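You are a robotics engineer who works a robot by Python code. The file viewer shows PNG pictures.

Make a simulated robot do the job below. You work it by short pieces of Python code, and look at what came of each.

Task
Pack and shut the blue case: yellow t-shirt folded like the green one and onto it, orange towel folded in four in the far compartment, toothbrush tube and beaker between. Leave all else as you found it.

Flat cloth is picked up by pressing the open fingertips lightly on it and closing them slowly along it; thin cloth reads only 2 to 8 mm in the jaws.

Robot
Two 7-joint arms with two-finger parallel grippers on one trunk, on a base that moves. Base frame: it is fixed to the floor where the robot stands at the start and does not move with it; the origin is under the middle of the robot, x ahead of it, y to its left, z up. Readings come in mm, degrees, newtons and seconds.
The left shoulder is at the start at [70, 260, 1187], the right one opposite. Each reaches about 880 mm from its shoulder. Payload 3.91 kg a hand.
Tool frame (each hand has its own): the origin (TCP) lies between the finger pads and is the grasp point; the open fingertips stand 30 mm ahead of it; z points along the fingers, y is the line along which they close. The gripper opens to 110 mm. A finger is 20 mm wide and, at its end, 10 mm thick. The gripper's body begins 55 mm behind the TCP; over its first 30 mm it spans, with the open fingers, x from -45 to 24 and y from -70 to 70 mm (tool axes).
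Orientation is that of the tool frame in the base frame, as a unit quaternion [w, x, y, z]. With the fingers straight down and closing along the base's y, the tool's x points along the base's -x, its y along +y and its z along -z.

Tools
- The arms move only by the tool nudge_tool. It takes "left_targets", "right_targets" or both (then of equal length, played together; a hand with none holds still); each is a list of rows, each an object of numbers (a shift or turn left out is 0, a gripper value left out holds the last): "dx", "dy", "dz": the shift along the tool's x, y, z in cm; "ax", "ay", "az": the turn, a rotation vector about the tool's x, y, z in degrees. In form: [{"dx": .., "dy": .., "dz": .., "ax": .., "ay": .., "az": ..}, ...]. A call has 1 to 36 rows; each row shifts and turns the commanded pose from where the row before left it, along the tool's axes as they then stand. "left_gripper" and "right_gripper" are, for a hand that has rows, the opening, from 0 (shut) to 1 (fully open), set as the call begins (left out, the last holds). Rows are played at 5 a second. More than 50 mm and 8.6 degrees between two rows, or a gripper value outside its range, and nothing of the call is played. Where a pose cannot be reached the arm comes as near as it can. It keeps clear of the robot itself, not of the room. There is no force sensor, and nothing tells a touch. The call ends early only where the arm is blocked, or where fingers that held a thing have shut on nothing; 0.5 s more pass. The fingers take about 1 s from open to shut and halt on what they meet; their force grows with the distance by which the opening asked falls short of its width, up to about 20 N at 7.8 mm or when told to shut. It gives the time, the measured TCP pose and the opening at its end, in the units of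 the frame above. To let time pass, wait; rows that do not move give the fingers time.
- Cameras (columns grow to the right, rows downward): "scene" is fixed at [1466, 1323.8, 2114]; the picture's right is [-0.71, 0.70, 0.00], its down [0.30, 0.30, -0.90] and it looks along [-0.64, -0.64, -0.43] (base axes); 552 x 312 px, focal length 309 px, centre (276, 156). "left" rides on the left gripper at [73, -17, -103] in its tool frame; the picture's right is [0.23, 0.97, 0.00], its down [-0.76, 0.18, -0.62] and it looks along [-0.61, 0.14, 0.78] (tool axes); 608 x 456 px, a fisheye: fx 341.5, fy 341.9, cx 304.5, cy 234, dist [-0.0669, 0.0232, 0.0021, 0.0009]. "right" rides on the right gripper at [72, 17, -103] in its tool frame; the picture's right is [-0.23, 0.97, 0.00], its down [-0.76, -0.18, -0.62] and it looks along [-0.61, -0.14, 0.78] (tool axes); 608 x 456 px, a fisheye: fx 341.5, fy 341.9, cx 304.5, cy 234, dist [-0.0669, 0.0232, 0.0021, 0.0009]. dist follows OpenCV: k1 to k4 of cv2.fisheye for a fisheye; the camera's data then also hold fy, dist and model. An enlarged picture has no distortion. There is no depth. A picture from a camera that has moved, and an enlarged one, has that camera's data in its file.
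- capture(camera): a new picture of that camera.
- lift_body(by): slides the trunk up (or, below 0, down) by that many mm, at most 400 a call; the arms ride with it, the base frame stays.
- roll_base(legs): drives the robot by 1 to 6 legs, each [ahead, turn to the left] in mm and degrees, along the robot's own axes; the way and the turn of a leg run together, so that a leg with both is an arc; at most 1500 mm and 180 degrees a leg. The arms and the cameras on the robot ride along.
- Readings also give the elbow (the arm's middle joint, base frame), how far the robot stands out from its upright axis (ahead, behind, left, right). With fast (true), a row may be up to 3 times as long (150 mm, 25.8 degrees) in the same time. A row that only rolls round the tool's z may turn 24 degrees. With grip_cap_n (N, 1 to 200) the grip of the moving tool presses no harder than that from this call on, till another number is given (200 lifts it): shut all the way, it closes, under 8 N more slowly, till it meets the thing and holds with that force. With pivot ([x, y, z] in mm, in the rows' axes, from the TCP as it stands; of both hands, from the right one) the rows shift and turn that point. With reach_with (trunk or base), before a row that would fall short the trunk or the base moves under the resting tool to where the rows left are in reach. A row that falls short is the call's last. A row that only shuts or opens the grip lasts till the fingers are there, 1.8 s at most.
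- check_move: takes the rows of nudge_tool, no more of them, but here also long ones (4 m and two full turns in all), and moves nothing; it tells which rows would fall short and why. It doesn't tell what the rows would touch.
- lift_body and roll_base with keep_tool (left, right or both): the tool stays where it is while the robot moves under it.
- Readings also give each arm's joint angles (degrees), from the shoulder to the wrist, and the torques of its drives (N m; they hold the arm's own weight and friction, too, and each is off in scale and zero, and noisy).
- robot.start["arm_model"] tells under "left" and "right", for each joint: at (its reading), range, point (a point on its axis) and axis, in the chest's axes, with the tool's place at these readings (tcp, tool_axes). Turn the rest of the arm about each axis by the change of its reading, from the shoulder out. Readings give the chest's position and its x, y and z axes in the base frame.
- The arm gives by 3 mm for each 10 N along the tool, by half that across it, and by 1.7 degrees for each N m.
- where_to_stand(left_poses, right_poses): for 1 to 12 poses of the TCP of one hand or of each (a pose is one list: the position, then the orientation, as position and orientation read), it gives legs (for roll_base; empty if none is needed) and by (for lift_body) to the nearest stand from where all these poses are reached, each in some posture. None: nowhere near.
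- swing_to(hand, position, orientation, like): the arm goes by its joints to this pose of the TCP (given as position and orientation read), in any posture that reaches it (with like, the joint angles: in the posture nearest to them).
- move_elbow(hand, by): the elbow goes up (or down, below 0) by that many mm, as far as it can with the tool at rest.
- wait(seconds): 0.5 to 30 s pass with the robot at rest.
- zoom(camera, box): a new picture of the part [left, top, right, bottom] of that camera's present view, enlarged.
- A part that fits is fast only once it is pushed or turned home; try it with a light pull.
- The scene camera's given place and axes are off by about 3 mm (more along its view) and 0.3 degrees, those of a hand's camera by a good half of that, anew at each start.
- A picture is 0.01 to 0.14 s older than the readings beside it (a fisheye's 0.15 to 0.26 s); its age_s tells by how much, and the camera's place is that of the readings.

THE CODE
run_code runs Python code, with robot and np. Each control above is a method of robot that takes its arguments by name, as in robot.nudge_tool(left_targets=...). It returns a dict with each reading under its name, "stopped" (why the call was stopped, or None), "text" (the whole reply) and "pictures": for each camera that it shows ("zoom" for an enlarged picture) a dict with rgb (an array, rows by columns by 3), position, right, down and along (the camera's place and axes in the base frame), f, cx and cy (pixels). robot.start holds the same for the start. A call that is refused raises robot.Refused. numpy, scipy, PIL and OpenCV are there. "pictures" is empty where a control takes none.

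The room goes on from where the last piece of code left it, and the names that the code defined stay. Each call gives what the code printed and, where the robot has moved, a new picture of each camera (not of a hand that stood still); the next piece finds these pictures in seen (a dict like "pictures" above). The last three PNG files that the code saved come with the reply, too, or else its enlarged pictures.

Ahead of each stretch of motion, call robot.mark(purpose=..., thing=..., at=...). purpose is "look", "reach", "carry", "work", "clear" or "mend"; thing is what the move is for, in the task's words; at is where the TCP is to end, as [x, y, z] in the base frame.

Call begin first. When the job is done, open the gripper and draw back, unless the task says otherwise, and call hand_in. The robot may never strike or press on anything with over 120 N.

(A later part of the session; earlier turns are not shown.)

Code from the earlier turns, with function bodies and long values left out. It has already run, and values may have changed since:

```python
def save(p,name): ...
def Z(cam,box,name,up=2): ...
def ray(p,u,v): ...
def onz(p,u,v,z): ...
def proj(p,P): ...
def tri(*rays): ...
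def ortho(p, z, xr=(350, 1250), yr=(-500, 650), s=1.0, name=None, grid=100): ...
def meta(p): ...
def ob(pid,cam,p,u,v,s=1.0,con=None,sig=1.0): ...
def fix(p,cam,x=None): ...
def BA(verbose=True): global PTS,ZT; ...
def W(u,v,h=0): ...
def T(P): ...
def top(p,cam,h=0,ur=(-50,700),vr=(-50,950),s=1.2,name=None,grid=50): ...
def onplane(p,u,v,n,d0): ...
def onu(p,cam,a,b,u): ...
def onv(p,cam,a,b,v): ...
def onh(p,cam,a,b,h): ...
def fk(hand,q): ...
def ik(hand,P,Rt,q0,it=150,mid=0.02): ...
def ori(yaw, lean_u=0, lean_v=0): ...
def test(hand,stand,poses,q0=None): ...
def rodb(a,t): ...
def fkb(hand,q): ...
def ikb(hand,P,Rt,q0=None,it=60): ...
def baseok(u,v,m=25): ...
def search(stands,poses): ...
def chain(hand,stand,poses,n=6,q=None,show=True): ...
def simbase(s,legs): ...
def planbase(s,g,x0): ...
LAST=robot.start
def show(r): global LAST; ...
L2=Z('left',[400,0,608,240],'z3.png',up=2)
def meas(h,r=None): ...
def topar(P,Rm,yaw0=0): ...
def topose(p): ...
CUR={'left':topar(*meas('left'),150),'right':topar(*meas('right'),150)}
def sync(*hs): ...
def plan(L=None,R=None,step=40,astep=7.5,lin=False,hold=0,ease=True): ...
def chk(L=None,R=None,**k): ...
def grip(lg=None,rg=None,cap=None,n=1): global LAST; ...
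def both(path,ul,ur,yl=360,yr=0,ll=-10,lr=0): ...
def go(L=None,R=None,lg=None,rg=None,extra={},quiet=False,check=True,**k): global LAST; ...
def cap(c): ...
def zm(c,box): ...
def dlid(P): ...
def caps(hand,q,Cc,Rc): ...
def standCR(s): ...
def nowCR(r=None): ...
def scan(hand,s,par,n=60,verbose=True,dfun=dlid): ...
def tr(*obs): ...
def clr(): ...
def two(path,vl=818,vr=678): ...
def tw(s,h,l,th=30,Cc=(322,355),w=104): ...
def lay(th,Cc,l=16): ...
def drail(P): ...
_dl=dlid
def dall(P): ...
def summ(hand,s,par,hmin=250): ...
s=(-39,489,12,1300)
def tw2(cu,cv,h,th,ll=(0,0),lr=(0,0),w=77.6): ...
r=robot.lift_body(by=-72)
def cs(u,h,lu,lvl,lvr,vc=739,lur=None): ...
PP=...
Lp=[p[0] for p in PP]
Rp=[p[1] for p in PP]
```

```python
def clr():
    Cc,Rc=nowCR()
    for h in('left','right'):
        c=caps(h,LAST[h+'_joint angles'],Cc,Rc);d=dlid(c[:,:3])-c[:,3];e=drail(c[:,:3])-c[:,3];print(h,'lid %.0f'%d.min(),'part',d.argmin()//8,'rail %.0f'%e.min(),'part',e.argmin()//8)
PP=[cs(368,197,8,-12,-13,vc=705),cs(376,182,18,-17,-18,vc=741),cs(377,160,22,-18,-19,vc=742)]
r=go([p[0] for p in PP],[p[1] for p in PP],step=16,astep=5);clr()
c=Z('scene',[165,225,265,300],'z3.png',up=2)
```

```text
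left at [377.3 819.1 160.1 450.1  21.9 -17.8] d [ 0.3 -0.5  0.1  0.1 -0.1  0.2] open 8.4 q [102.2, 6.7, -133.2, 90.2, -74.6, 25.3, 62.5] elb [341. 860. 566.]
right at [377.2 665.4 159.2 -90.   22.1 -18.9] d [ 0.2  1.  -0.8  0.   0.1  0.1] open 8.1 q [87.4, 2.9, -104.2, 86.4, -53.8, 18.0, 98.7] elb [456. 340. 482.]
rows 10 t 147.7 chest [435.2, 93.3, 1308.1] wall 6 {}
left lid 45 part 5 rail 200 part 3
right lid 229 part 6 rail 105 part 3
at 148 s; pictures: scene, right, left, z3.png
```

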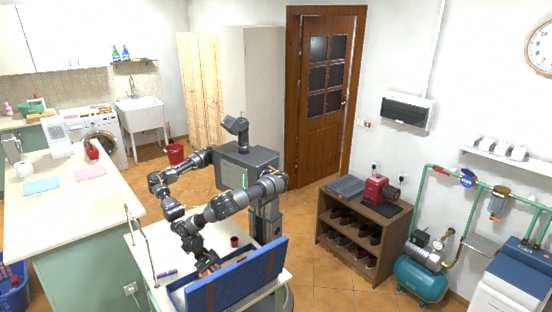

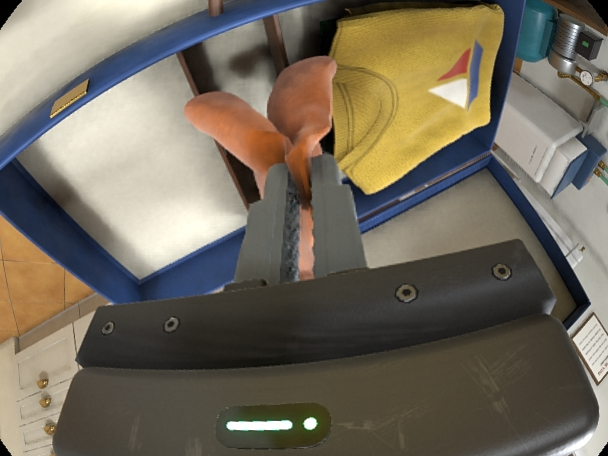

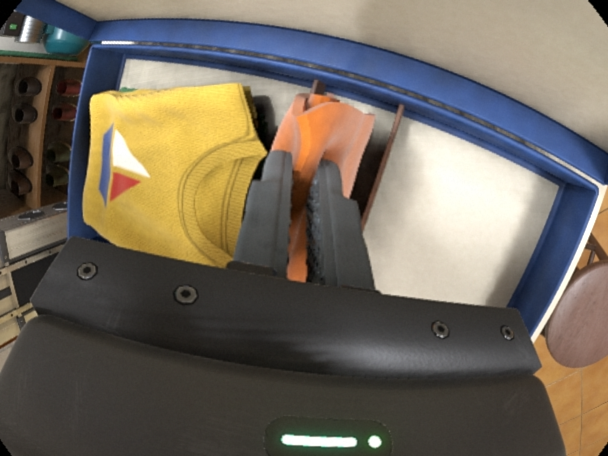

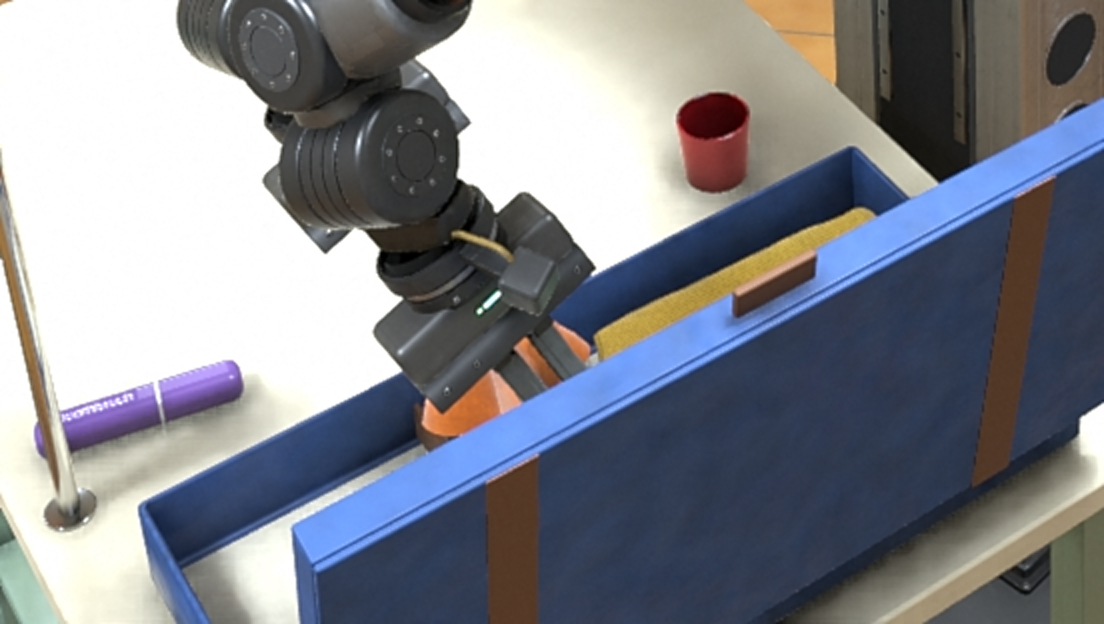

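```python
pl=cap('left');pr=cap('right')
for h in(45,55,65): print(h,'lead R',onh(pr,'right',186,112,h).round(0),'trail R',onh(pr,'right',333,60,h).round(0),'L',onh(pl,'left',298,95,h).round(0),onh(pl,'left',332,96,h).round(0))
a=Z('left',[250,60,400,200],'z1.png',up=1.3)
```

```text
45 lead R [418. 673.  45.] trail R [300. 679.  45.] L [325. 858.  45.] [352. 864.  45.]
55 lead R [417. 668.  55.] trail R [305. 673.  55.] L [329. 858.  55.] [354. 864.  55.]
65 lead R [417. 662.  65.] trail R [310. 667.  65.] L [332. 857.  65.] [357. 863.  65.]
at 148 s; pictures: z1.png
```

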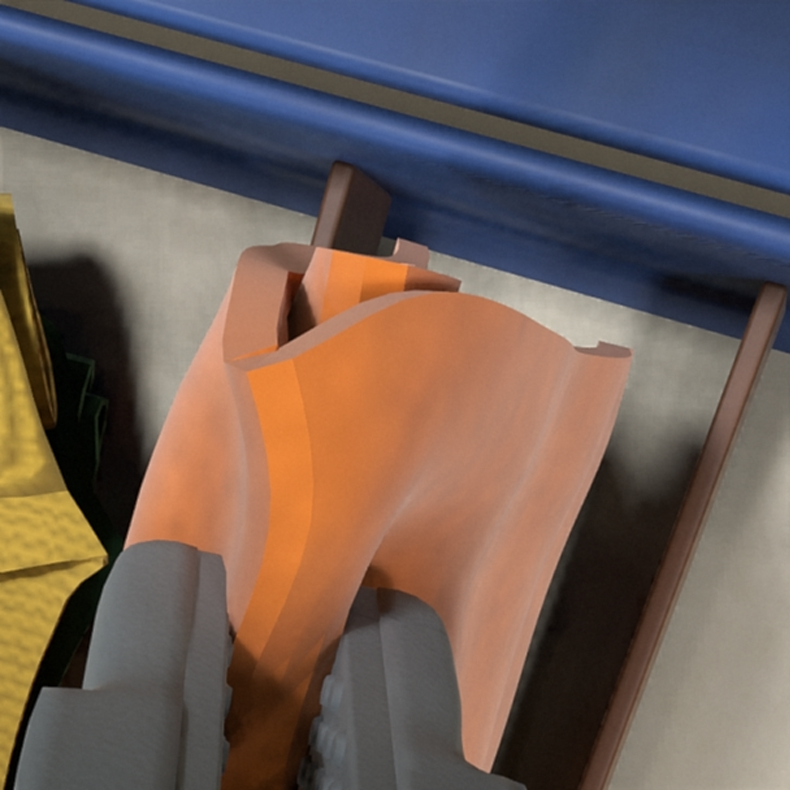

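```python
robot.mark(purpose='carry',thing='orange towel',at=W(530,728,52).round(0).tolist())
def cs2(ul,ur,h,lu,lvl,lvr,vc=738,lur=None):
    d=np.degrees(np.arctan2(ul-ur,155.2)); w=77.6*np.cos(np.radians(d))
    return (ul,vc+w,h,450-d,lu,lvl),(ur,vc-w,h,-90-d,lu if lur is None else lur,lvr)
PP=[cs2(374,358,146,24,-19,-20),cs2(376,358,126,24,-19,-20),cs2(418,408,110,21,-20,-21),cs2(462,458,84,12,-21,-22,739)]
r=go([p[0] for p in PP],[p[1] for p in PP],step=11,astep=4);clr()
```

```text
left at [462.4 815.6  82.7 448.7  11.9 -21.1] d [ 0.4 -1.  -1.3  0.2 -0.1 -0.1] open 8.1 q [91.3, -1.5, -137.1, 66.5, -71.2, 17.6, 53.4] elb [355. 808. 494.]
right at [458.  661.7  82.9 -91.2  12.2 -21.9] d [-0.   0.3 -1.1  0.3  0.2  0.1] open 7.8 q [82.7, 2.2, -112.4, 73.3, -45.1, 13.3, 88.2] elb [452. 344. 448.]
rows 15 t 151.7 chest [435.2, 93.2, 1308.7] wall 10 {}
left lid 44 part 5 rail 136 part 3
right lid 228 part 6 rail 47 part 3
at 152 s; pictures: scene, right, left
```

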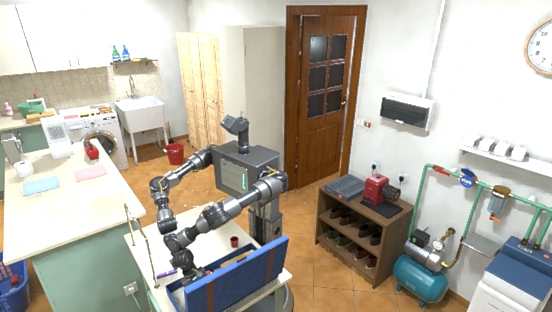

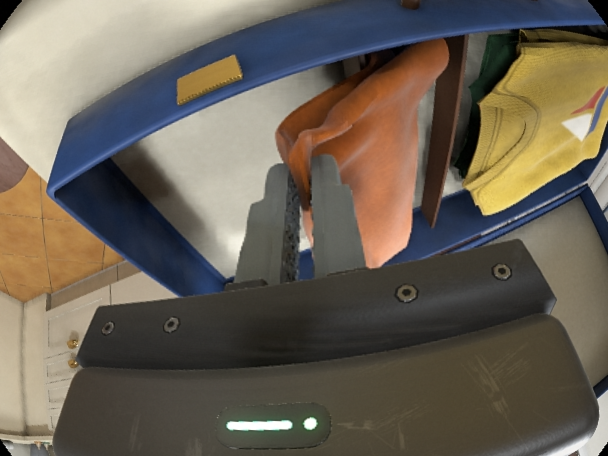

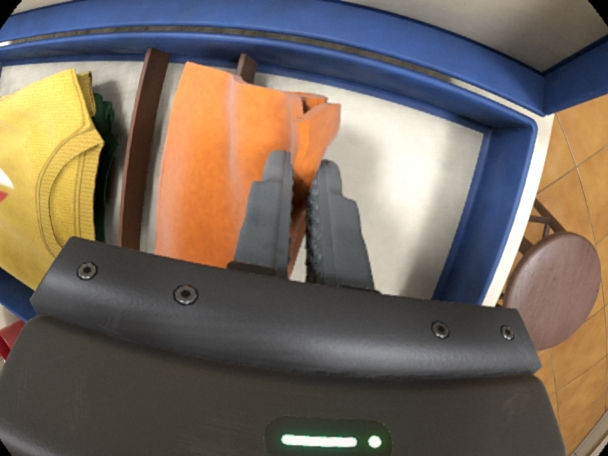

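```python
PP=[cs2(502,501,54,0,-22,-23,739,lur=-2),cs2(526,526,36,-7,-22,-23,740,lur=-10),cs2(538,538,28,-9,-22,-23,740,lur=-12)]
r=go([p[0] for p in PP],[p[1] for p in PP],step=10,astep=4);clr()
top(cap('left'),'left',20,ur=(360,600),vr=(600,900),s=2.5,name='o1.png',grid=20)
```

```text
left at [537.9 816.9  27.8 450.   -9.1 -22.1] d [-0.1 -0.7 -0.2  0.  -0.1 -0.1] open 8.1 q [81.8, 1.8, -127.2, 59.8, -64.8, -10.5, 52.1] elb [346. 825. 436.]
right at [536.9 663.1  28.6 -90.1 -11.6 -23.1] d [-1.1  0.7  0.6 -0.1  0.4 -0.1] open 7.8 q [78.3, 0.7, -118.6, 69.8, -34.7, -10.2, 81.3] elb [443. 350. 416.]
rows 10 t 154.2 chest [434.5, 93.2, 1308.3] wall 6 {}
left lid 35 part 5 rail 145 part 3
right lid 218 part 6 rail 53 part 3
at 154 s; pictures: scene, right, left, o1.png
```

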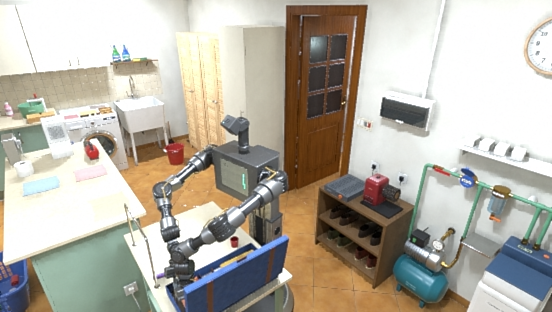

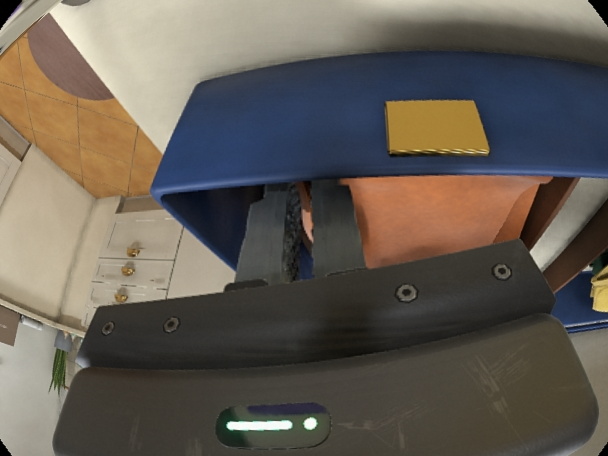

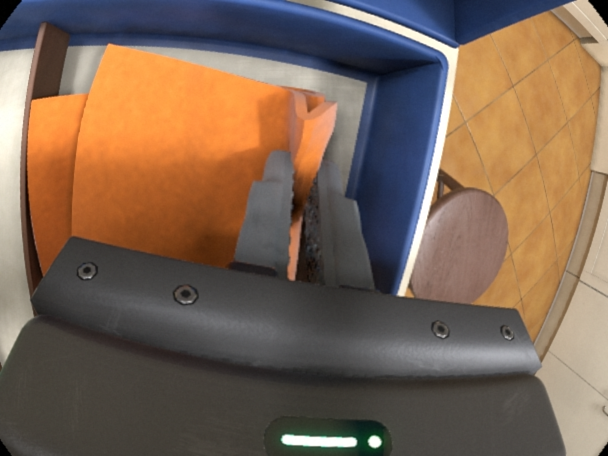

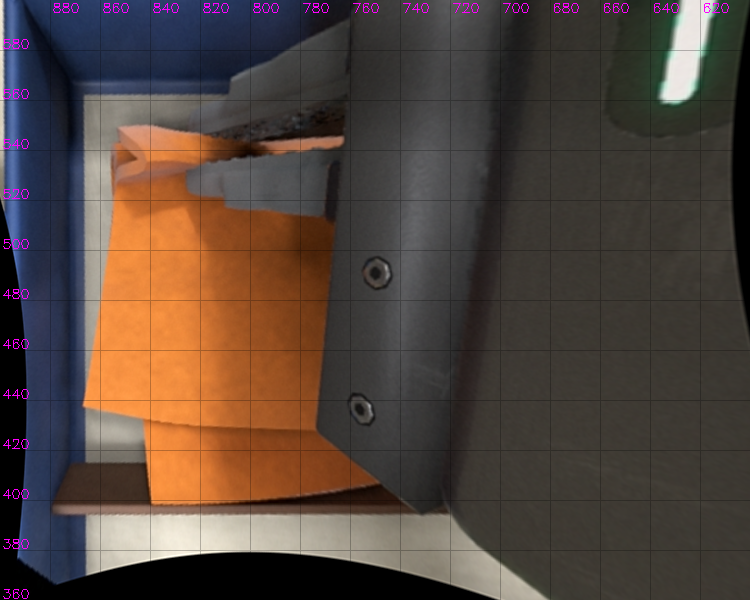

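```python
PP=[cs2(546,546,24,-10,-22,-23,741,lur=-13)]
r=go([p[0] for p in PP],[p[1] for p in PP],step=4,astep=4,hold=1);clr()
a=Z('left',[10,10,200,260],'z1.png',up=1.5);b=Z('right',[430,140,608,300],'z2.png',up=1.5)
```

```text
left at [545.7 818.2  24.2 450.1  -9.7 -22. ] d [-0.3 -0.4  0.2  0.1  0.3  0. ] open 8.1 q [79.8, 2.1, -123.5, 56.0, -65.7, -12.8, 48.1] elb [343. 826. 424.]
right at [545.4 664.2  25.4 -89.8 -12.5 -23.2] d [-0.6  0.8  1.4  0.2  0.5 -0.2] open 7.8 q [77.9, 0.2, -119.0, 67.6, -33.9, -9.8, 79.9] elb [442. 354. 414.]
rows 5 t 155.8 chest [434.0, 93.0, 1308.1] wall 5 {}
left lid 33 part 5 rail 146 part 3
right lid 217 part 6 rail 49 part 3
at 156 s; pictures: scene, right, left, z1.png, z2.png
```

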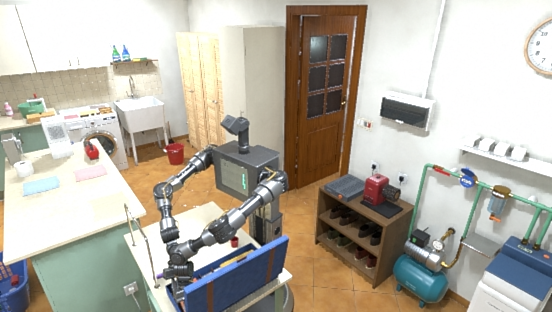

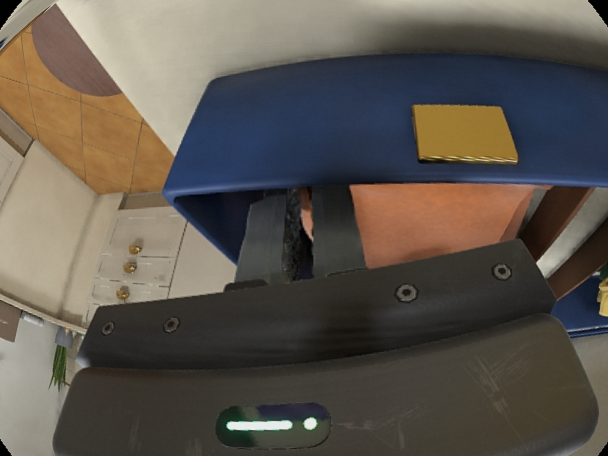

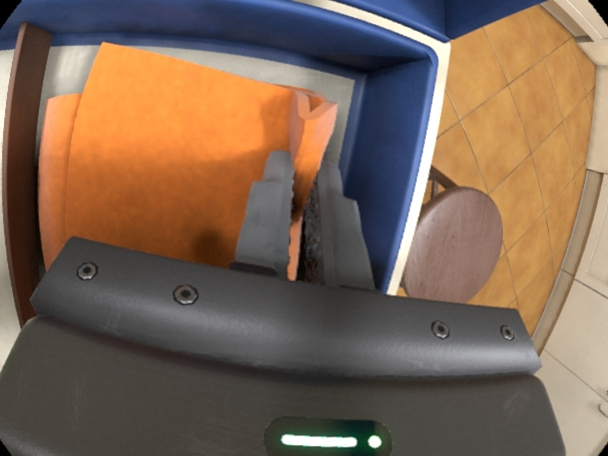

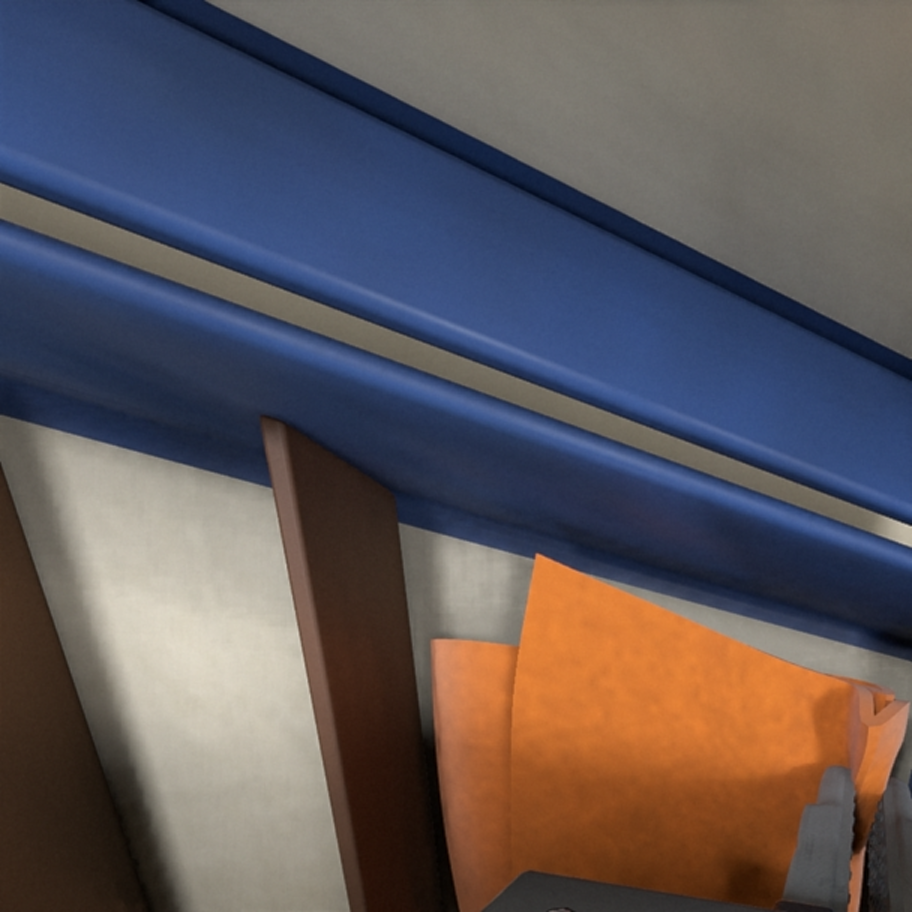

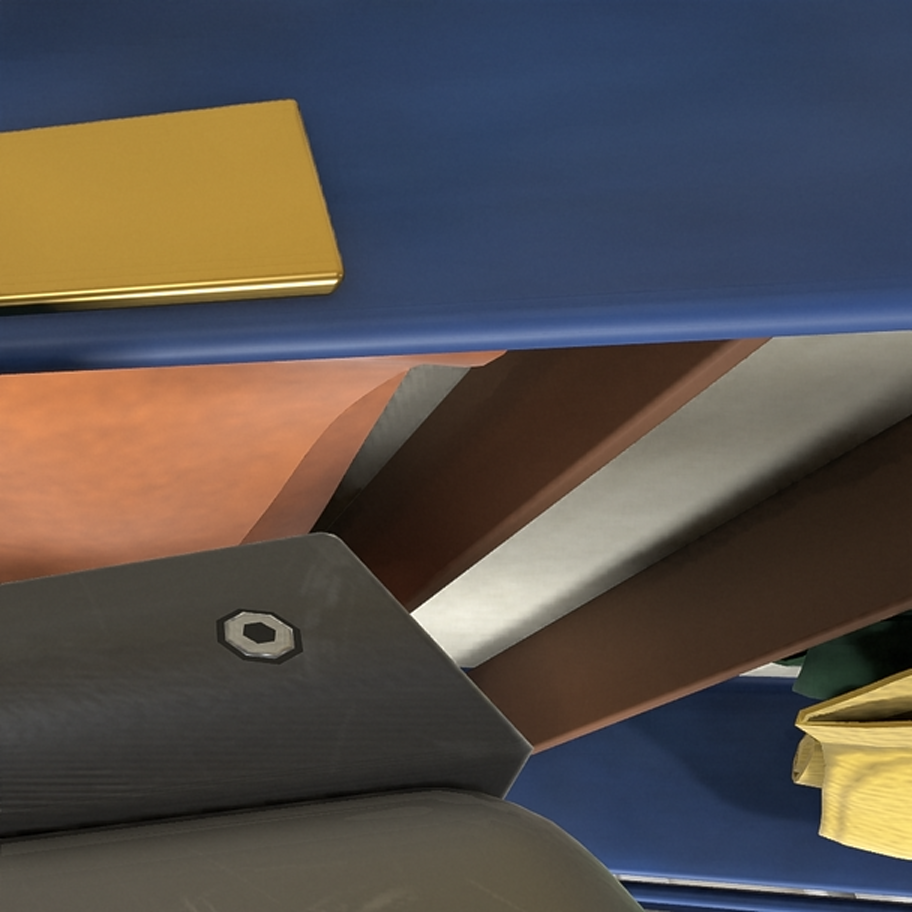

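```python
def pre(L=None,R=None,**k):
    rows,path=plan(L,R,**k);Cc,Rc=nowCR()
    for h,ps in path.items():
        q=np.array(LAST[h+'_joint angles'])[None];out=[]
        for p in ps:
            P,Rt=topose(p);q,e,m,pts=ikb(h,(Rc.T@(P-Cc))[None],(Rc.T@Rt)[None],q,it=14)
            c=caps(h,q[0],Cc,Rc);out.append(((dlid(c[:,:3])-c[:,3]).min(),(drail(c[:,:3])-c[:,3]).min(),e[0]))
        out=np.array(out);print(h,'lid %.0f@%d rail %.0f@%d err %.0f'%(out[:,0].min(),out[:,0].argmin(),out[:,1].min(),out[:,1].argmin(),out[:,2].max()),'of',len(ps),q[0].round(0))
robot.mark(purpose='clear',thing='orange towel',at=W(440,650,200).round(0).tolist())
PP=[cs2(545,545,27,-10,-22,-23,741,lur=-13),cs2(544,544,33,-10,-22,-23,740,lur=-13)]
r=go([p[0] for p in PP],[p[1] for p in PP],lg=25,rg=25,step=2.5,quiet=True)
Lp=[(544,810,62,450,-10,-21),(520,795,140,450,-10,-16),(470,785,250,450,-5,-8)]
Rp=[(541,650,66,-90,-14,-24),(500,615,125,-80,-16,-18),(450,540,110,-35,-15,-5)]
pre(Lp,Rp,step=26);c=chk(Lp,Rp,step=26)
```

```text
left lid 38@0 rail 147@0 err 0 of 13 [ 111.   17. -119.   99.  -70.    9.   68.]
right lid 226@0 rail 49@2 err 0 of 13 [  90.    6. -115.  107.  -67.  -22.   57.]
rows 13 every row is in reach
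at 157 s; pictures: scene, right, left
```

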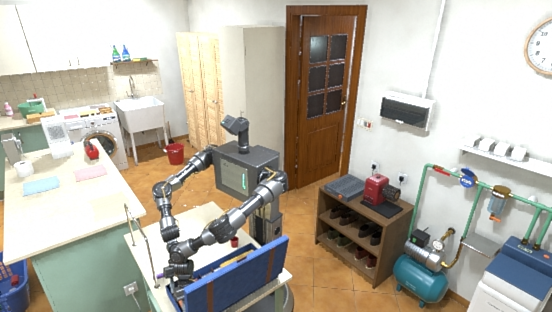

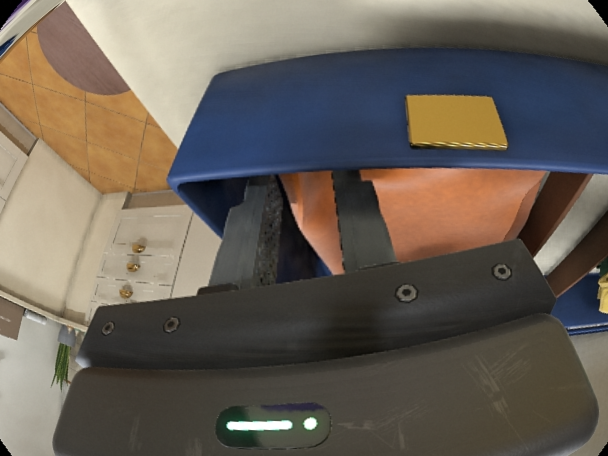

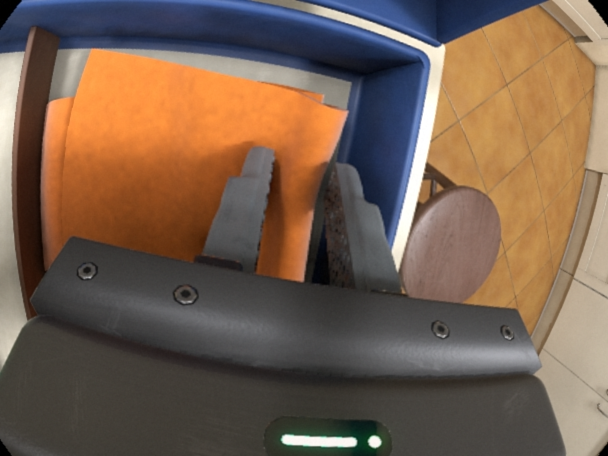

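```python
r=go(Lp,Rp,step=26);clr()
a=Z('left',[150,20,420,230],'z1.png',up=1.6)
top(cap('left'),'left',18,ur=(300,620),vr=(590,900),s=2.5,name='o1.png',grid=20);
```

```text
left at [470.9 785.2 249.2 450.1  -5.   -8. ] d [ 0.9  0.2 -0.8  0.1 -0.   0. ] open 25.1 q [111.7, 16.4, -120.3, 99.4, -68.9, 9.1, 68.1] elb [304. 912. 632.]
right at [450.2 540.  108.8 -35.1 -15.   -4.9] d [ 0.2 -0.  -1.2 -0.1  0.   0.1] open 24.8 q [98.1, 0.5, -127.7, 107.7, -53.8, -18.5, 61.0] elb [453. 351. 544.]
rows 13 t 160.2 chest [435.2, 93.3, 1309.2] wall 3 {}
left lid 84 part 5 rail 206 part 6
right lid 296 part 6 rail 106 part 5
at 160 s; pictures: scene, right, left, z1.png, o1.png
```

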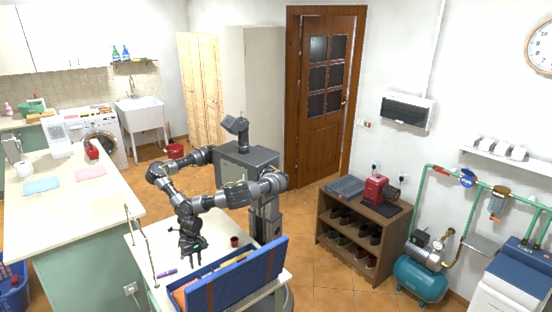

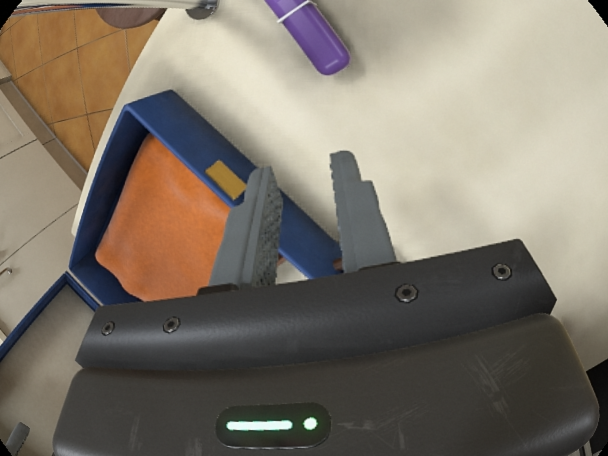

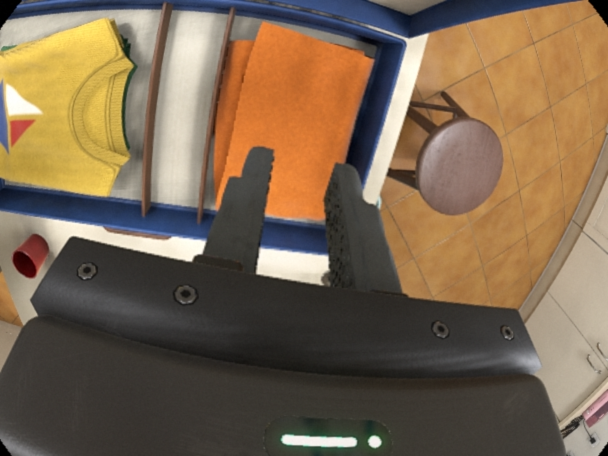

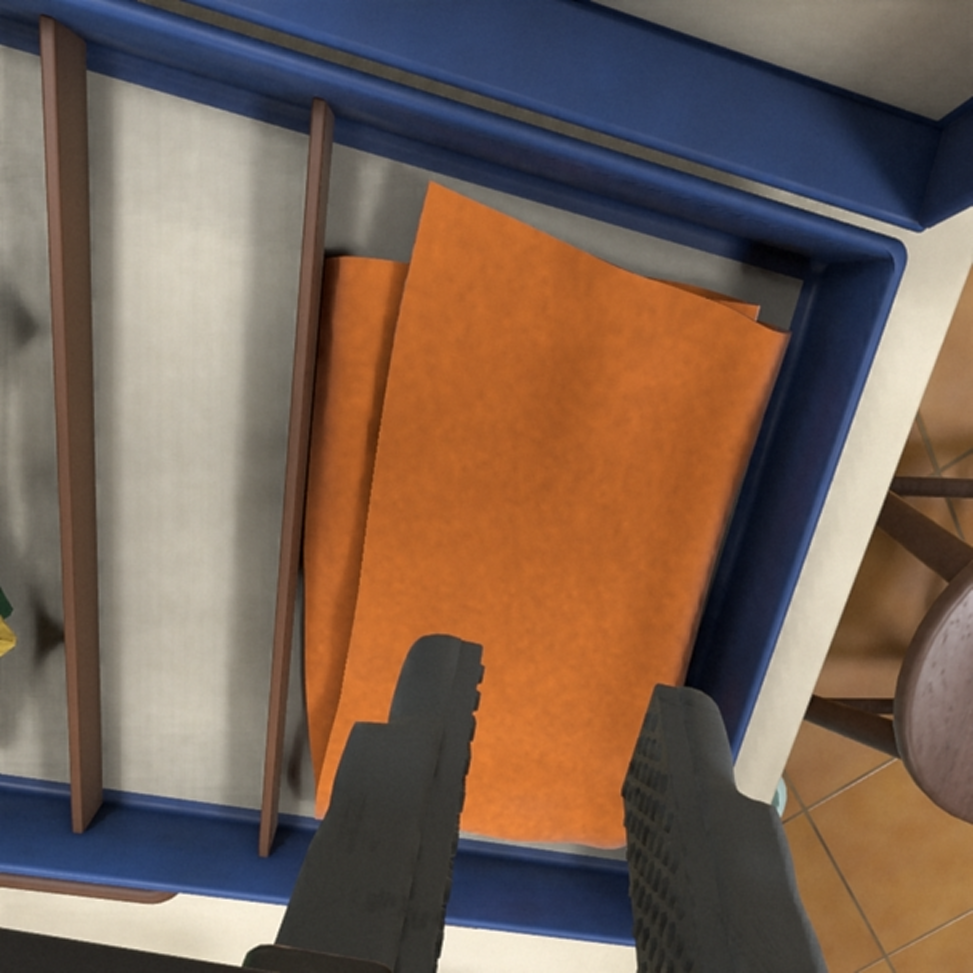

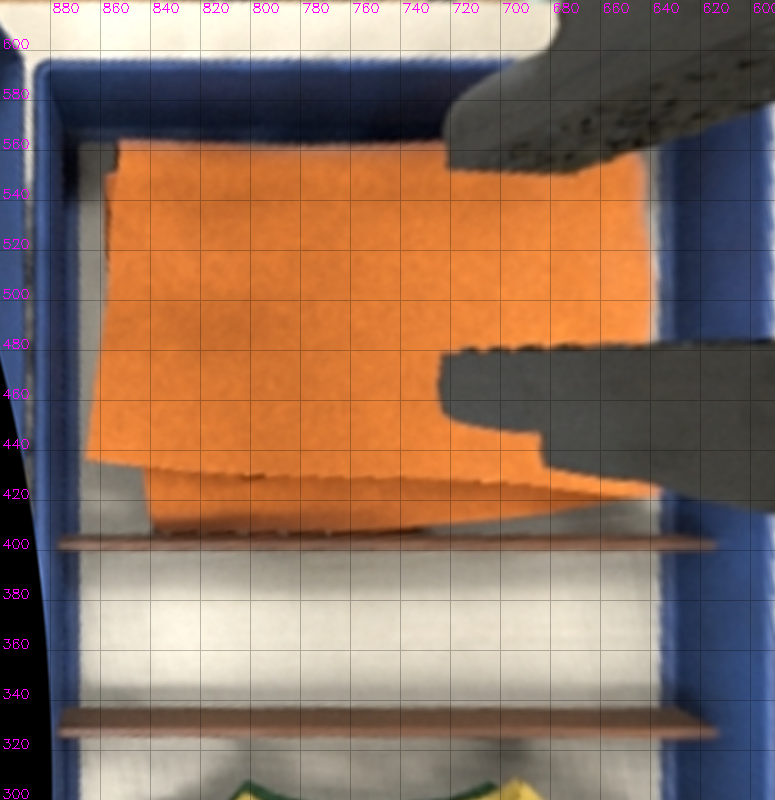

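```python
print('floor corner',tr(('left',a,803,280,1.6),('left',L2,571,1071,2)))
print('top corner',tr(('left',a,429,181,1.6),('left',zm('left',[150,20,420,230]),429/1.6,181/1.6,1)) if False else '')
TOW1=a
robot.mark(purpose='reach',thing='orange towel',at=W(421,795,100).round(0).tolist())
Lp=[(445,790,165,405,-2,-4),(421,795,75,360,0,0)]
Rp=[(480,515,85,-20,-13,-1),(508,500,50,-9.6,-12,2)]
pre(Lp,Rp,step=28)
r=go(Lp,Rp,lg=52,rg=50,step=28);clr()
top(cap('left'),'left',12,ur=(360,520),vr=(680,900),s=4,name='o1.png',grid=10)
top(cap('right'),'right',13,ur=(440,640),vr=(430,580),s=4,name='o2.png',grid=10);
```

```text
floor corner (array([566.2, 867.8,  13.6]), [1.3, 1.3])
top corner 
left lid 28@13 rail 200@2 err 0 of 14 [  88.   24. -117.   95.  -63.   -4.  -32.]
right lid 297@0 rail 44@13 err 0 of 14 [  83.    8. -115.   88.  -66.  -18.   12.]
left at [421.3 795.1  74.1 359.7   0.1   0.2] d [ 0.3  0.1 -0.9 -0.3  0.1  0.2] open 52.1 q [91.4, 22.3, -124.3, 95.9, -56.2, -1.8, -29.8] elb [306. 953. 502.]
right at [507.4 500.   48.9  -9.6 -11.9   2.1] d [-0.6 -0.  -1.1  0.   0.1  0.1] open 49.7 q [88.7, 4.3, -127.4, 89.8, -56.2, -12.7, 17.7] elb [459. 327. 484.]
rows 14 t 163.5 chest [435.1, 93.2, 1311.0] wall 2 {}
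left lid 27 part 6 rail 248 part 6
right lid 307 part 6 rail 44 part 5
at 164 s; pictures: scene, right, left, o1.png, o2.png
```

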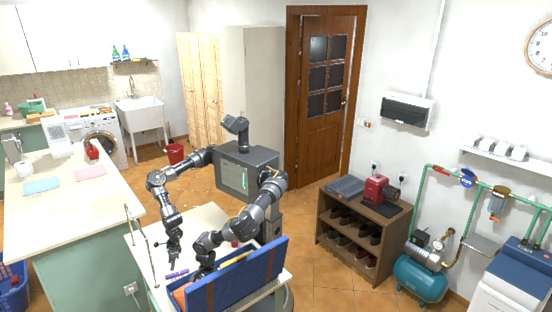

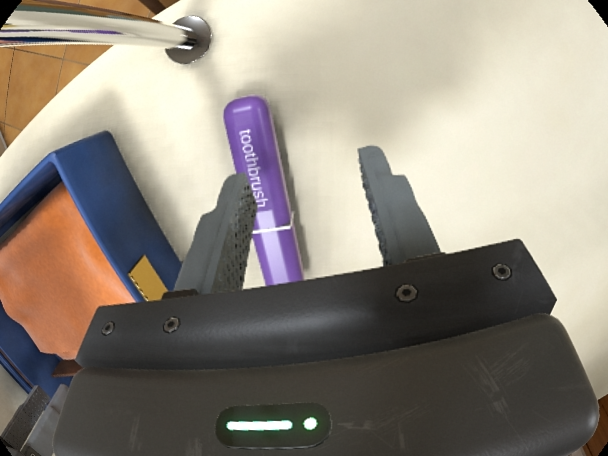

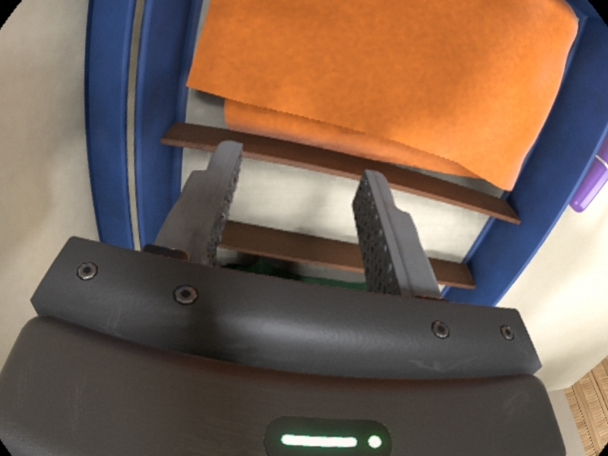

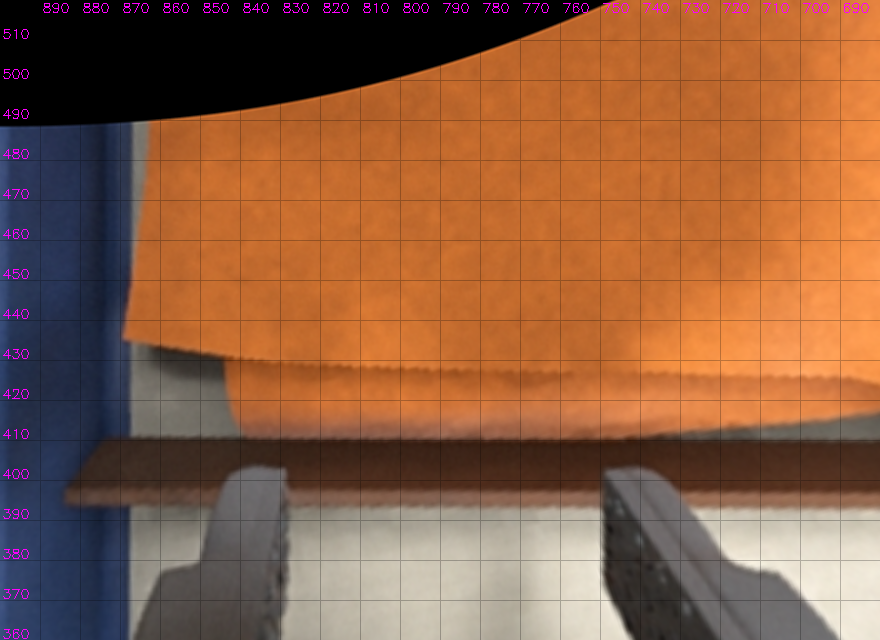

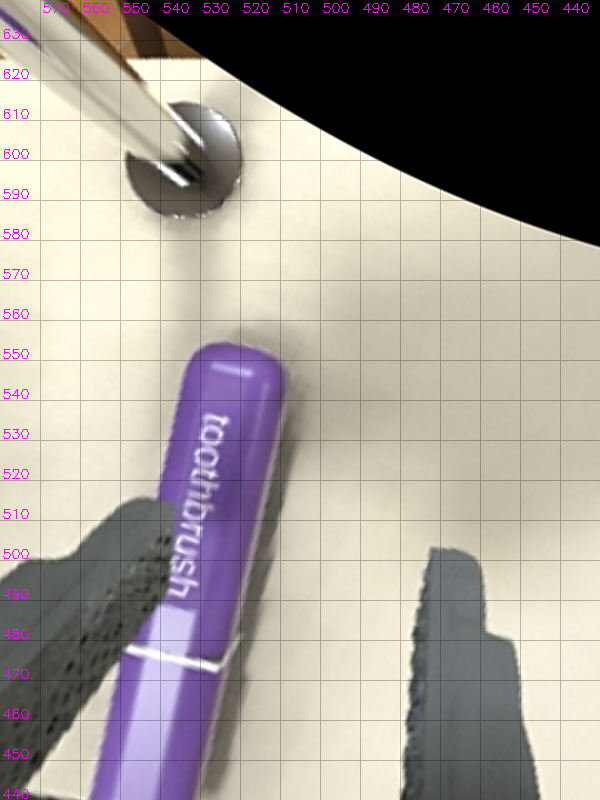

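```python
c=Z('scene',[115,195,295,312],'z3.png',up=2.5)
top(seen['right'],'right',13,ur=(400,640),vr=(430,620),s=3,name='o1.png',grid=10)
c2=zm('scene',[145,245,205,290]);top(c2,'scene',13,ur=(400,640),vr=(430,620),s=3,name='o2.png',grid=10);
```

```text
at 164 s; pictures: z3.png, o1.png, o2.png
```

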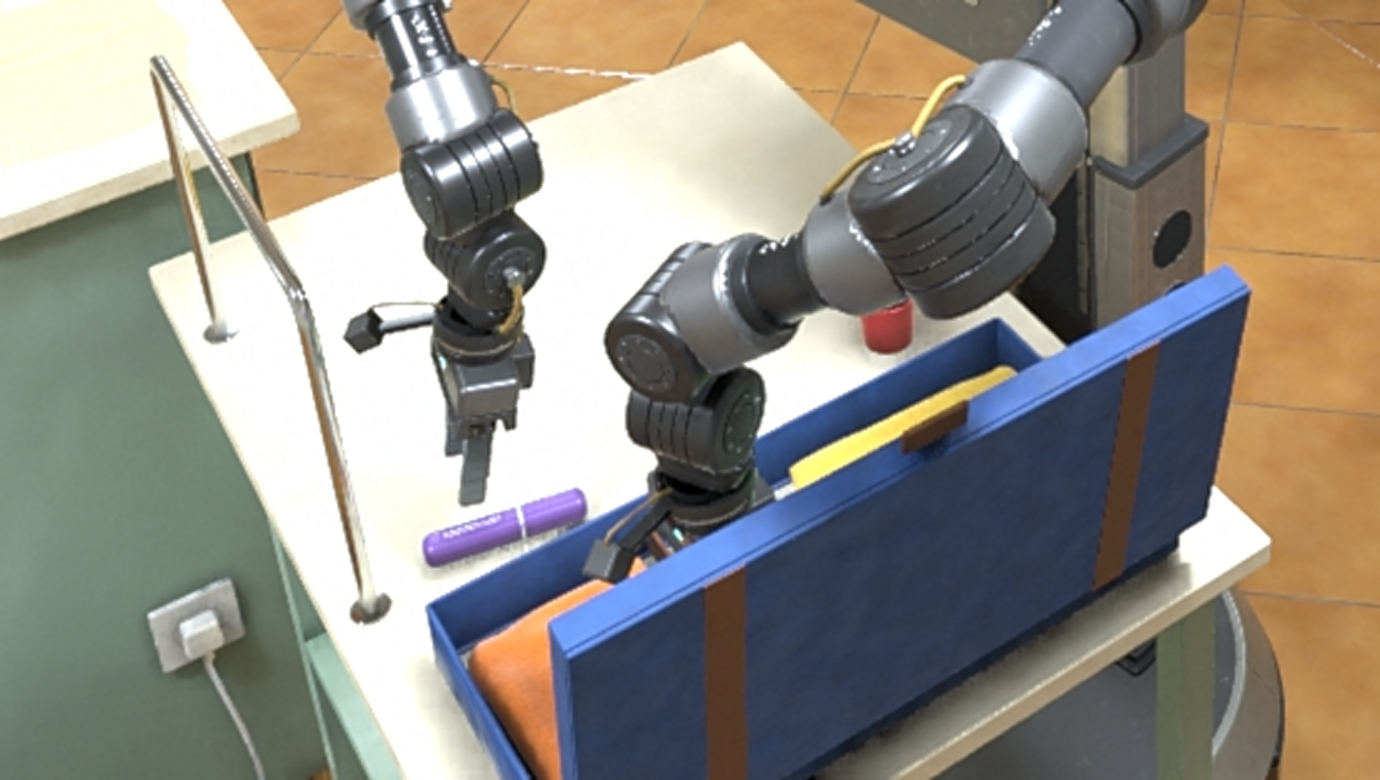

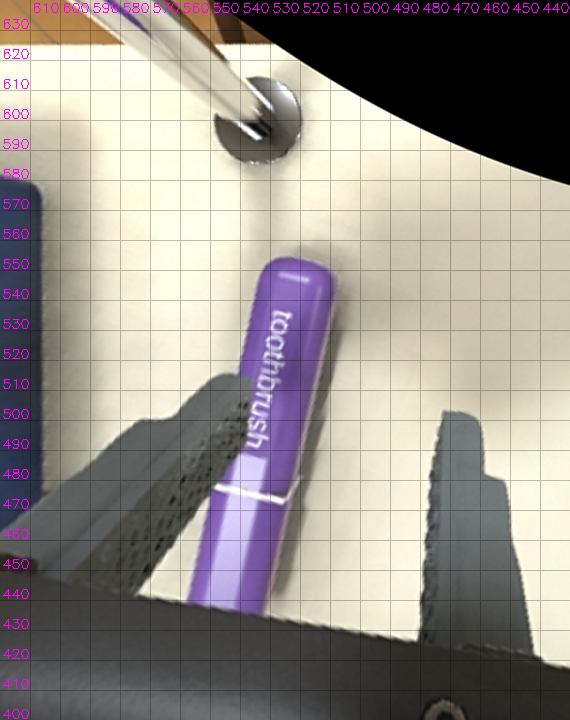

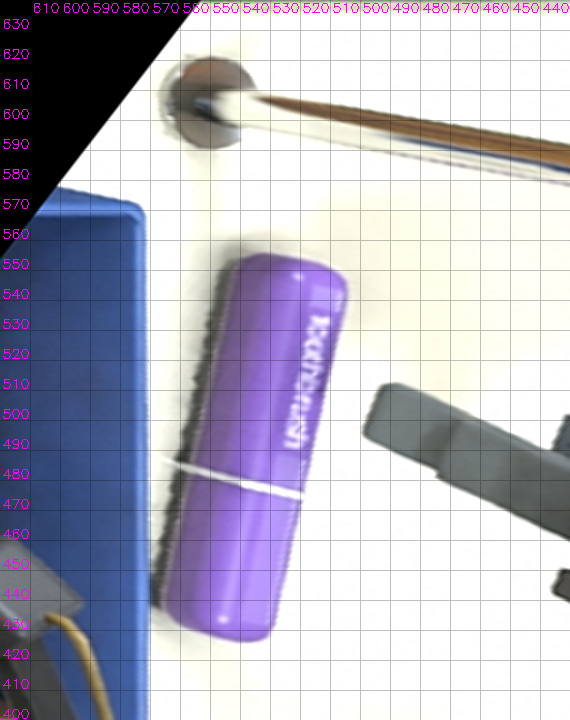

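```python
robot.mark(purpose='work',thing='orange towel',at=W(438,790,42).round(0).tolist())
r=go([(421.8,791,45,360,0,0),(421.8,791,13,360,0,0)],None,step=13);clr()
a=Z('left',[170,60,430,230],'z1.png',up=1.6)
```

```text
left at [422.2 791.7  13.2 359.8   0.1   0.2] d [ 0.4  0.7  0.2 -0.2  0.1  0.2] open 52.1 q [83.1, 20.9, -122.5, 88.3, -54.7, -5.3, -34.7] elb [306. 942. 446.]
rows 6 t 165.2 chest [435.1, 93.5, 1307.2] wall 2 {}
left lid 19 part 6 rail 244 part 6
right lid 307 part 6 rail 44 part 5
at 165 s; pictures: scene, left, z1.png
```

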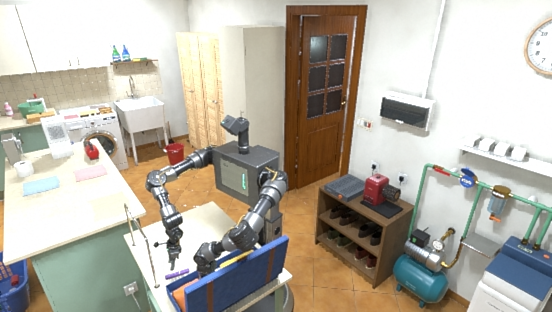

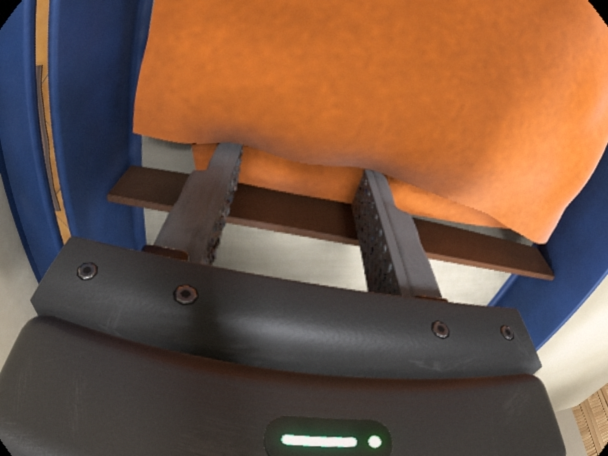

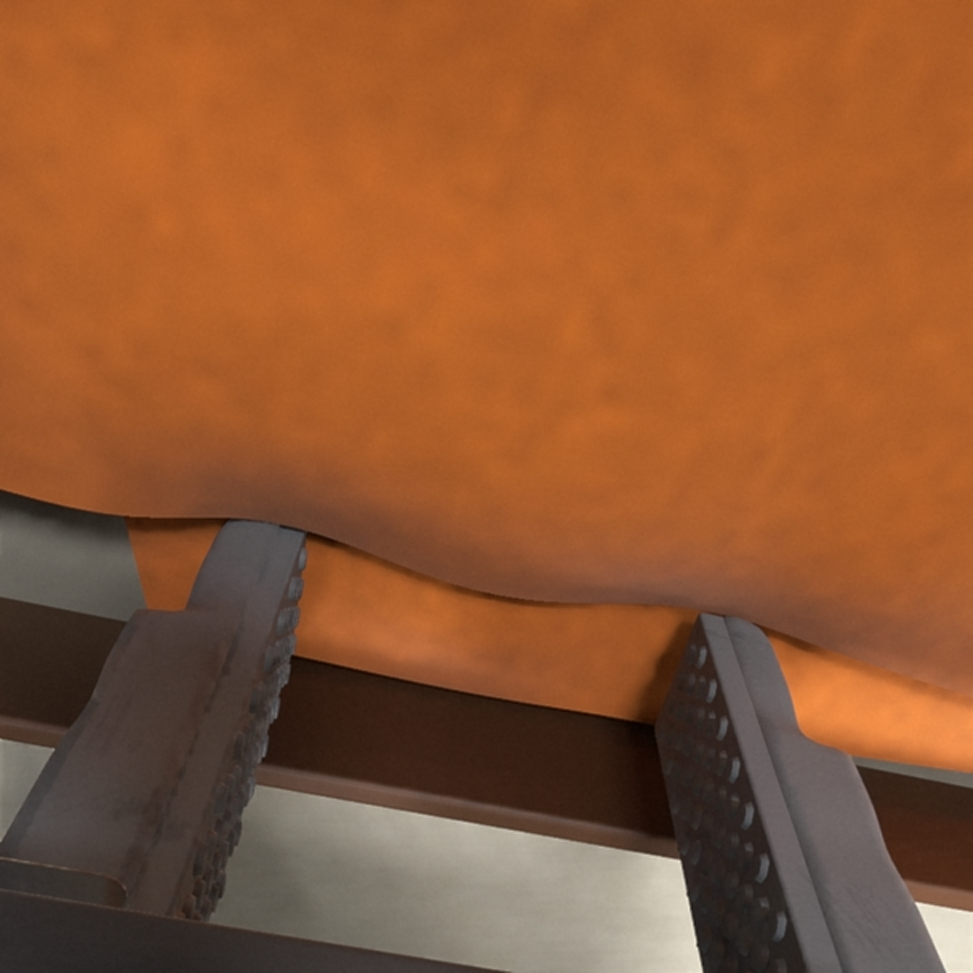

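```python
r=go([(422,791,10,360,0,0)],None,step=4)
r=go([(438,792,10,360,0,0)],None,step=4)
a=Z('left',[110,0,480,260],'z1.png',up=1.6)
```

```text
left at [422.1 791.3   9.6 359.8   0.1   0.2] d [ 0.1  0.3 -0.4 -0.2  0.1  0.2] open 52.1 q [82.7, 20.7, -122.6, 87.8, -54.5, -5.4, -35.0] elb [306. 941. 444.]
rows 1 t 165.7 chest [435.2, 93.3, 1307.3] wall 1 {}
left at [437.7 791.8   9.9 359.8   0.1   0.2] d [-0.3 -0.2 -0.1 -0.2  0.1  0.2] open 52.1 q [82.6, 19.3, -122.5, 83.8, -54.5, -3.2, -36.8] elb [310. 933. 444.]
rows 6 t 167.2 chest [435.1, 93.3, 1307.3] wall 2 {}
at 167 s; pictures: scene, left, z1.png
```

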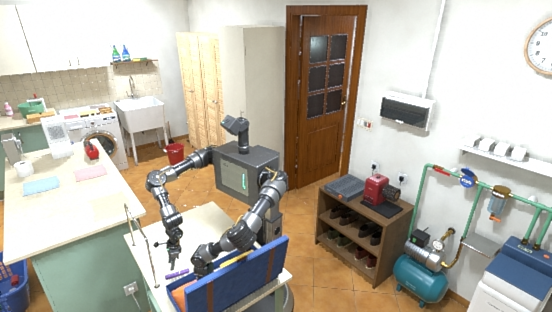

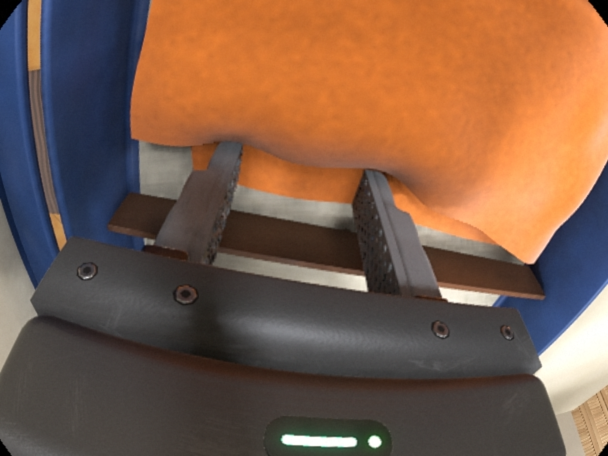

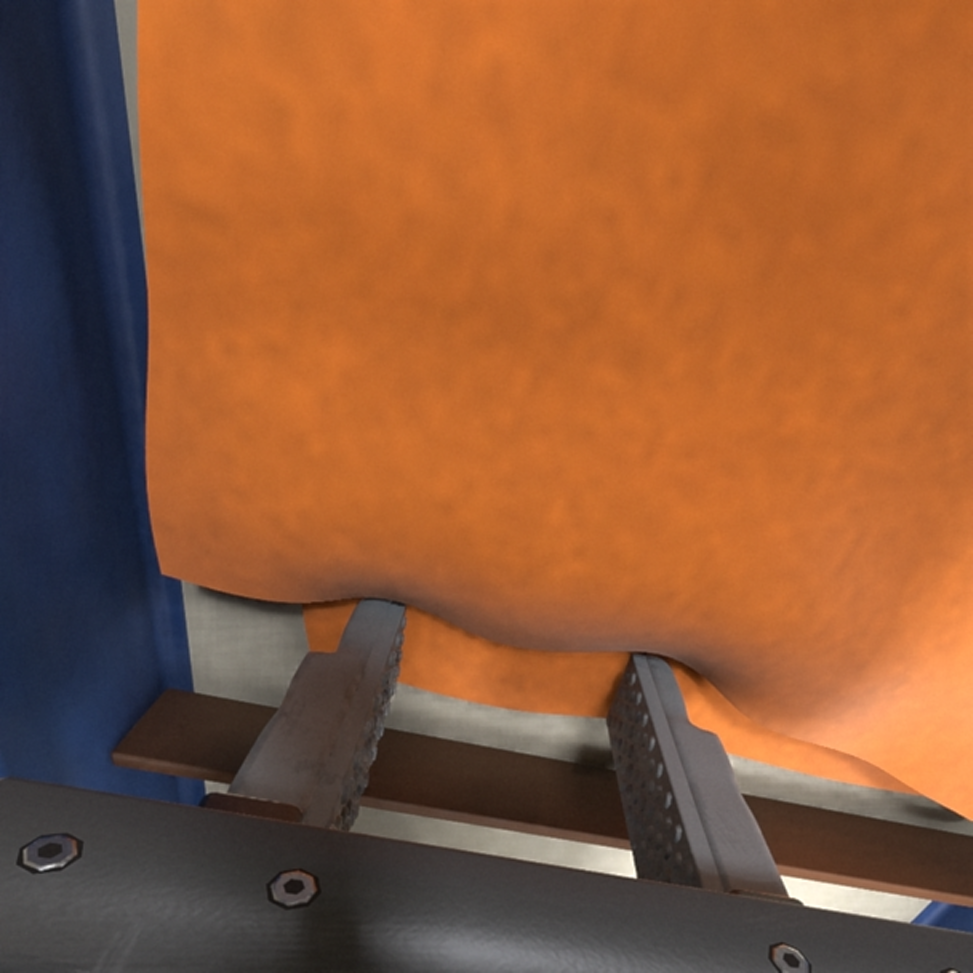

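```python
robot.mark(purpose='clear',thing='orange towel',at=W(430,790,200).round(0).tolist())
Lp=[(437,791,22,360,0,0),(428,790,60,360,0,0),(440,785,200,360,0,0)]
r=go(Lp,None,step=22,quiet=True)
a=Z('left',[130,0,520,230],'z1.png',up=1.6)
top(a,'left',20,ur=(300,620),vr=(590,900),s=2.5,name='o1.png',grid=20)
robot.mark(purpose='reach',thing='toothbrush tube',at=W(455,537,35).round(0).tolist())
r=go(None,[(475,528,56,-10,-12,2),(461,536.5,42,-10,-12,2)],step=24);clr()
top(cap('right'),'right',13,ur=(400,640),vr=(430,620),s=3,name='o2.png',grid=10);
```

```text
right at [460.5 536.8  42.  -10.2 -12.    2.2] d [-0.5  0.3 -0.  -0.2 -0.   0.2] open 49.7 q [86.9, -1.5, -125.2, 92.0, -60.3, -15.3, 26.4] elb [448. 365. 470.]
rows 4 t 170.9 chest [435.2, 93.3, 1308.4] wall 1 {}
left lid 60 part 6 rail 227 part 6
right lid 270 part 6 rail 62 part 5
at 171 s; pictures: scene, right, left, z1.png, o1.png, o2.png
```

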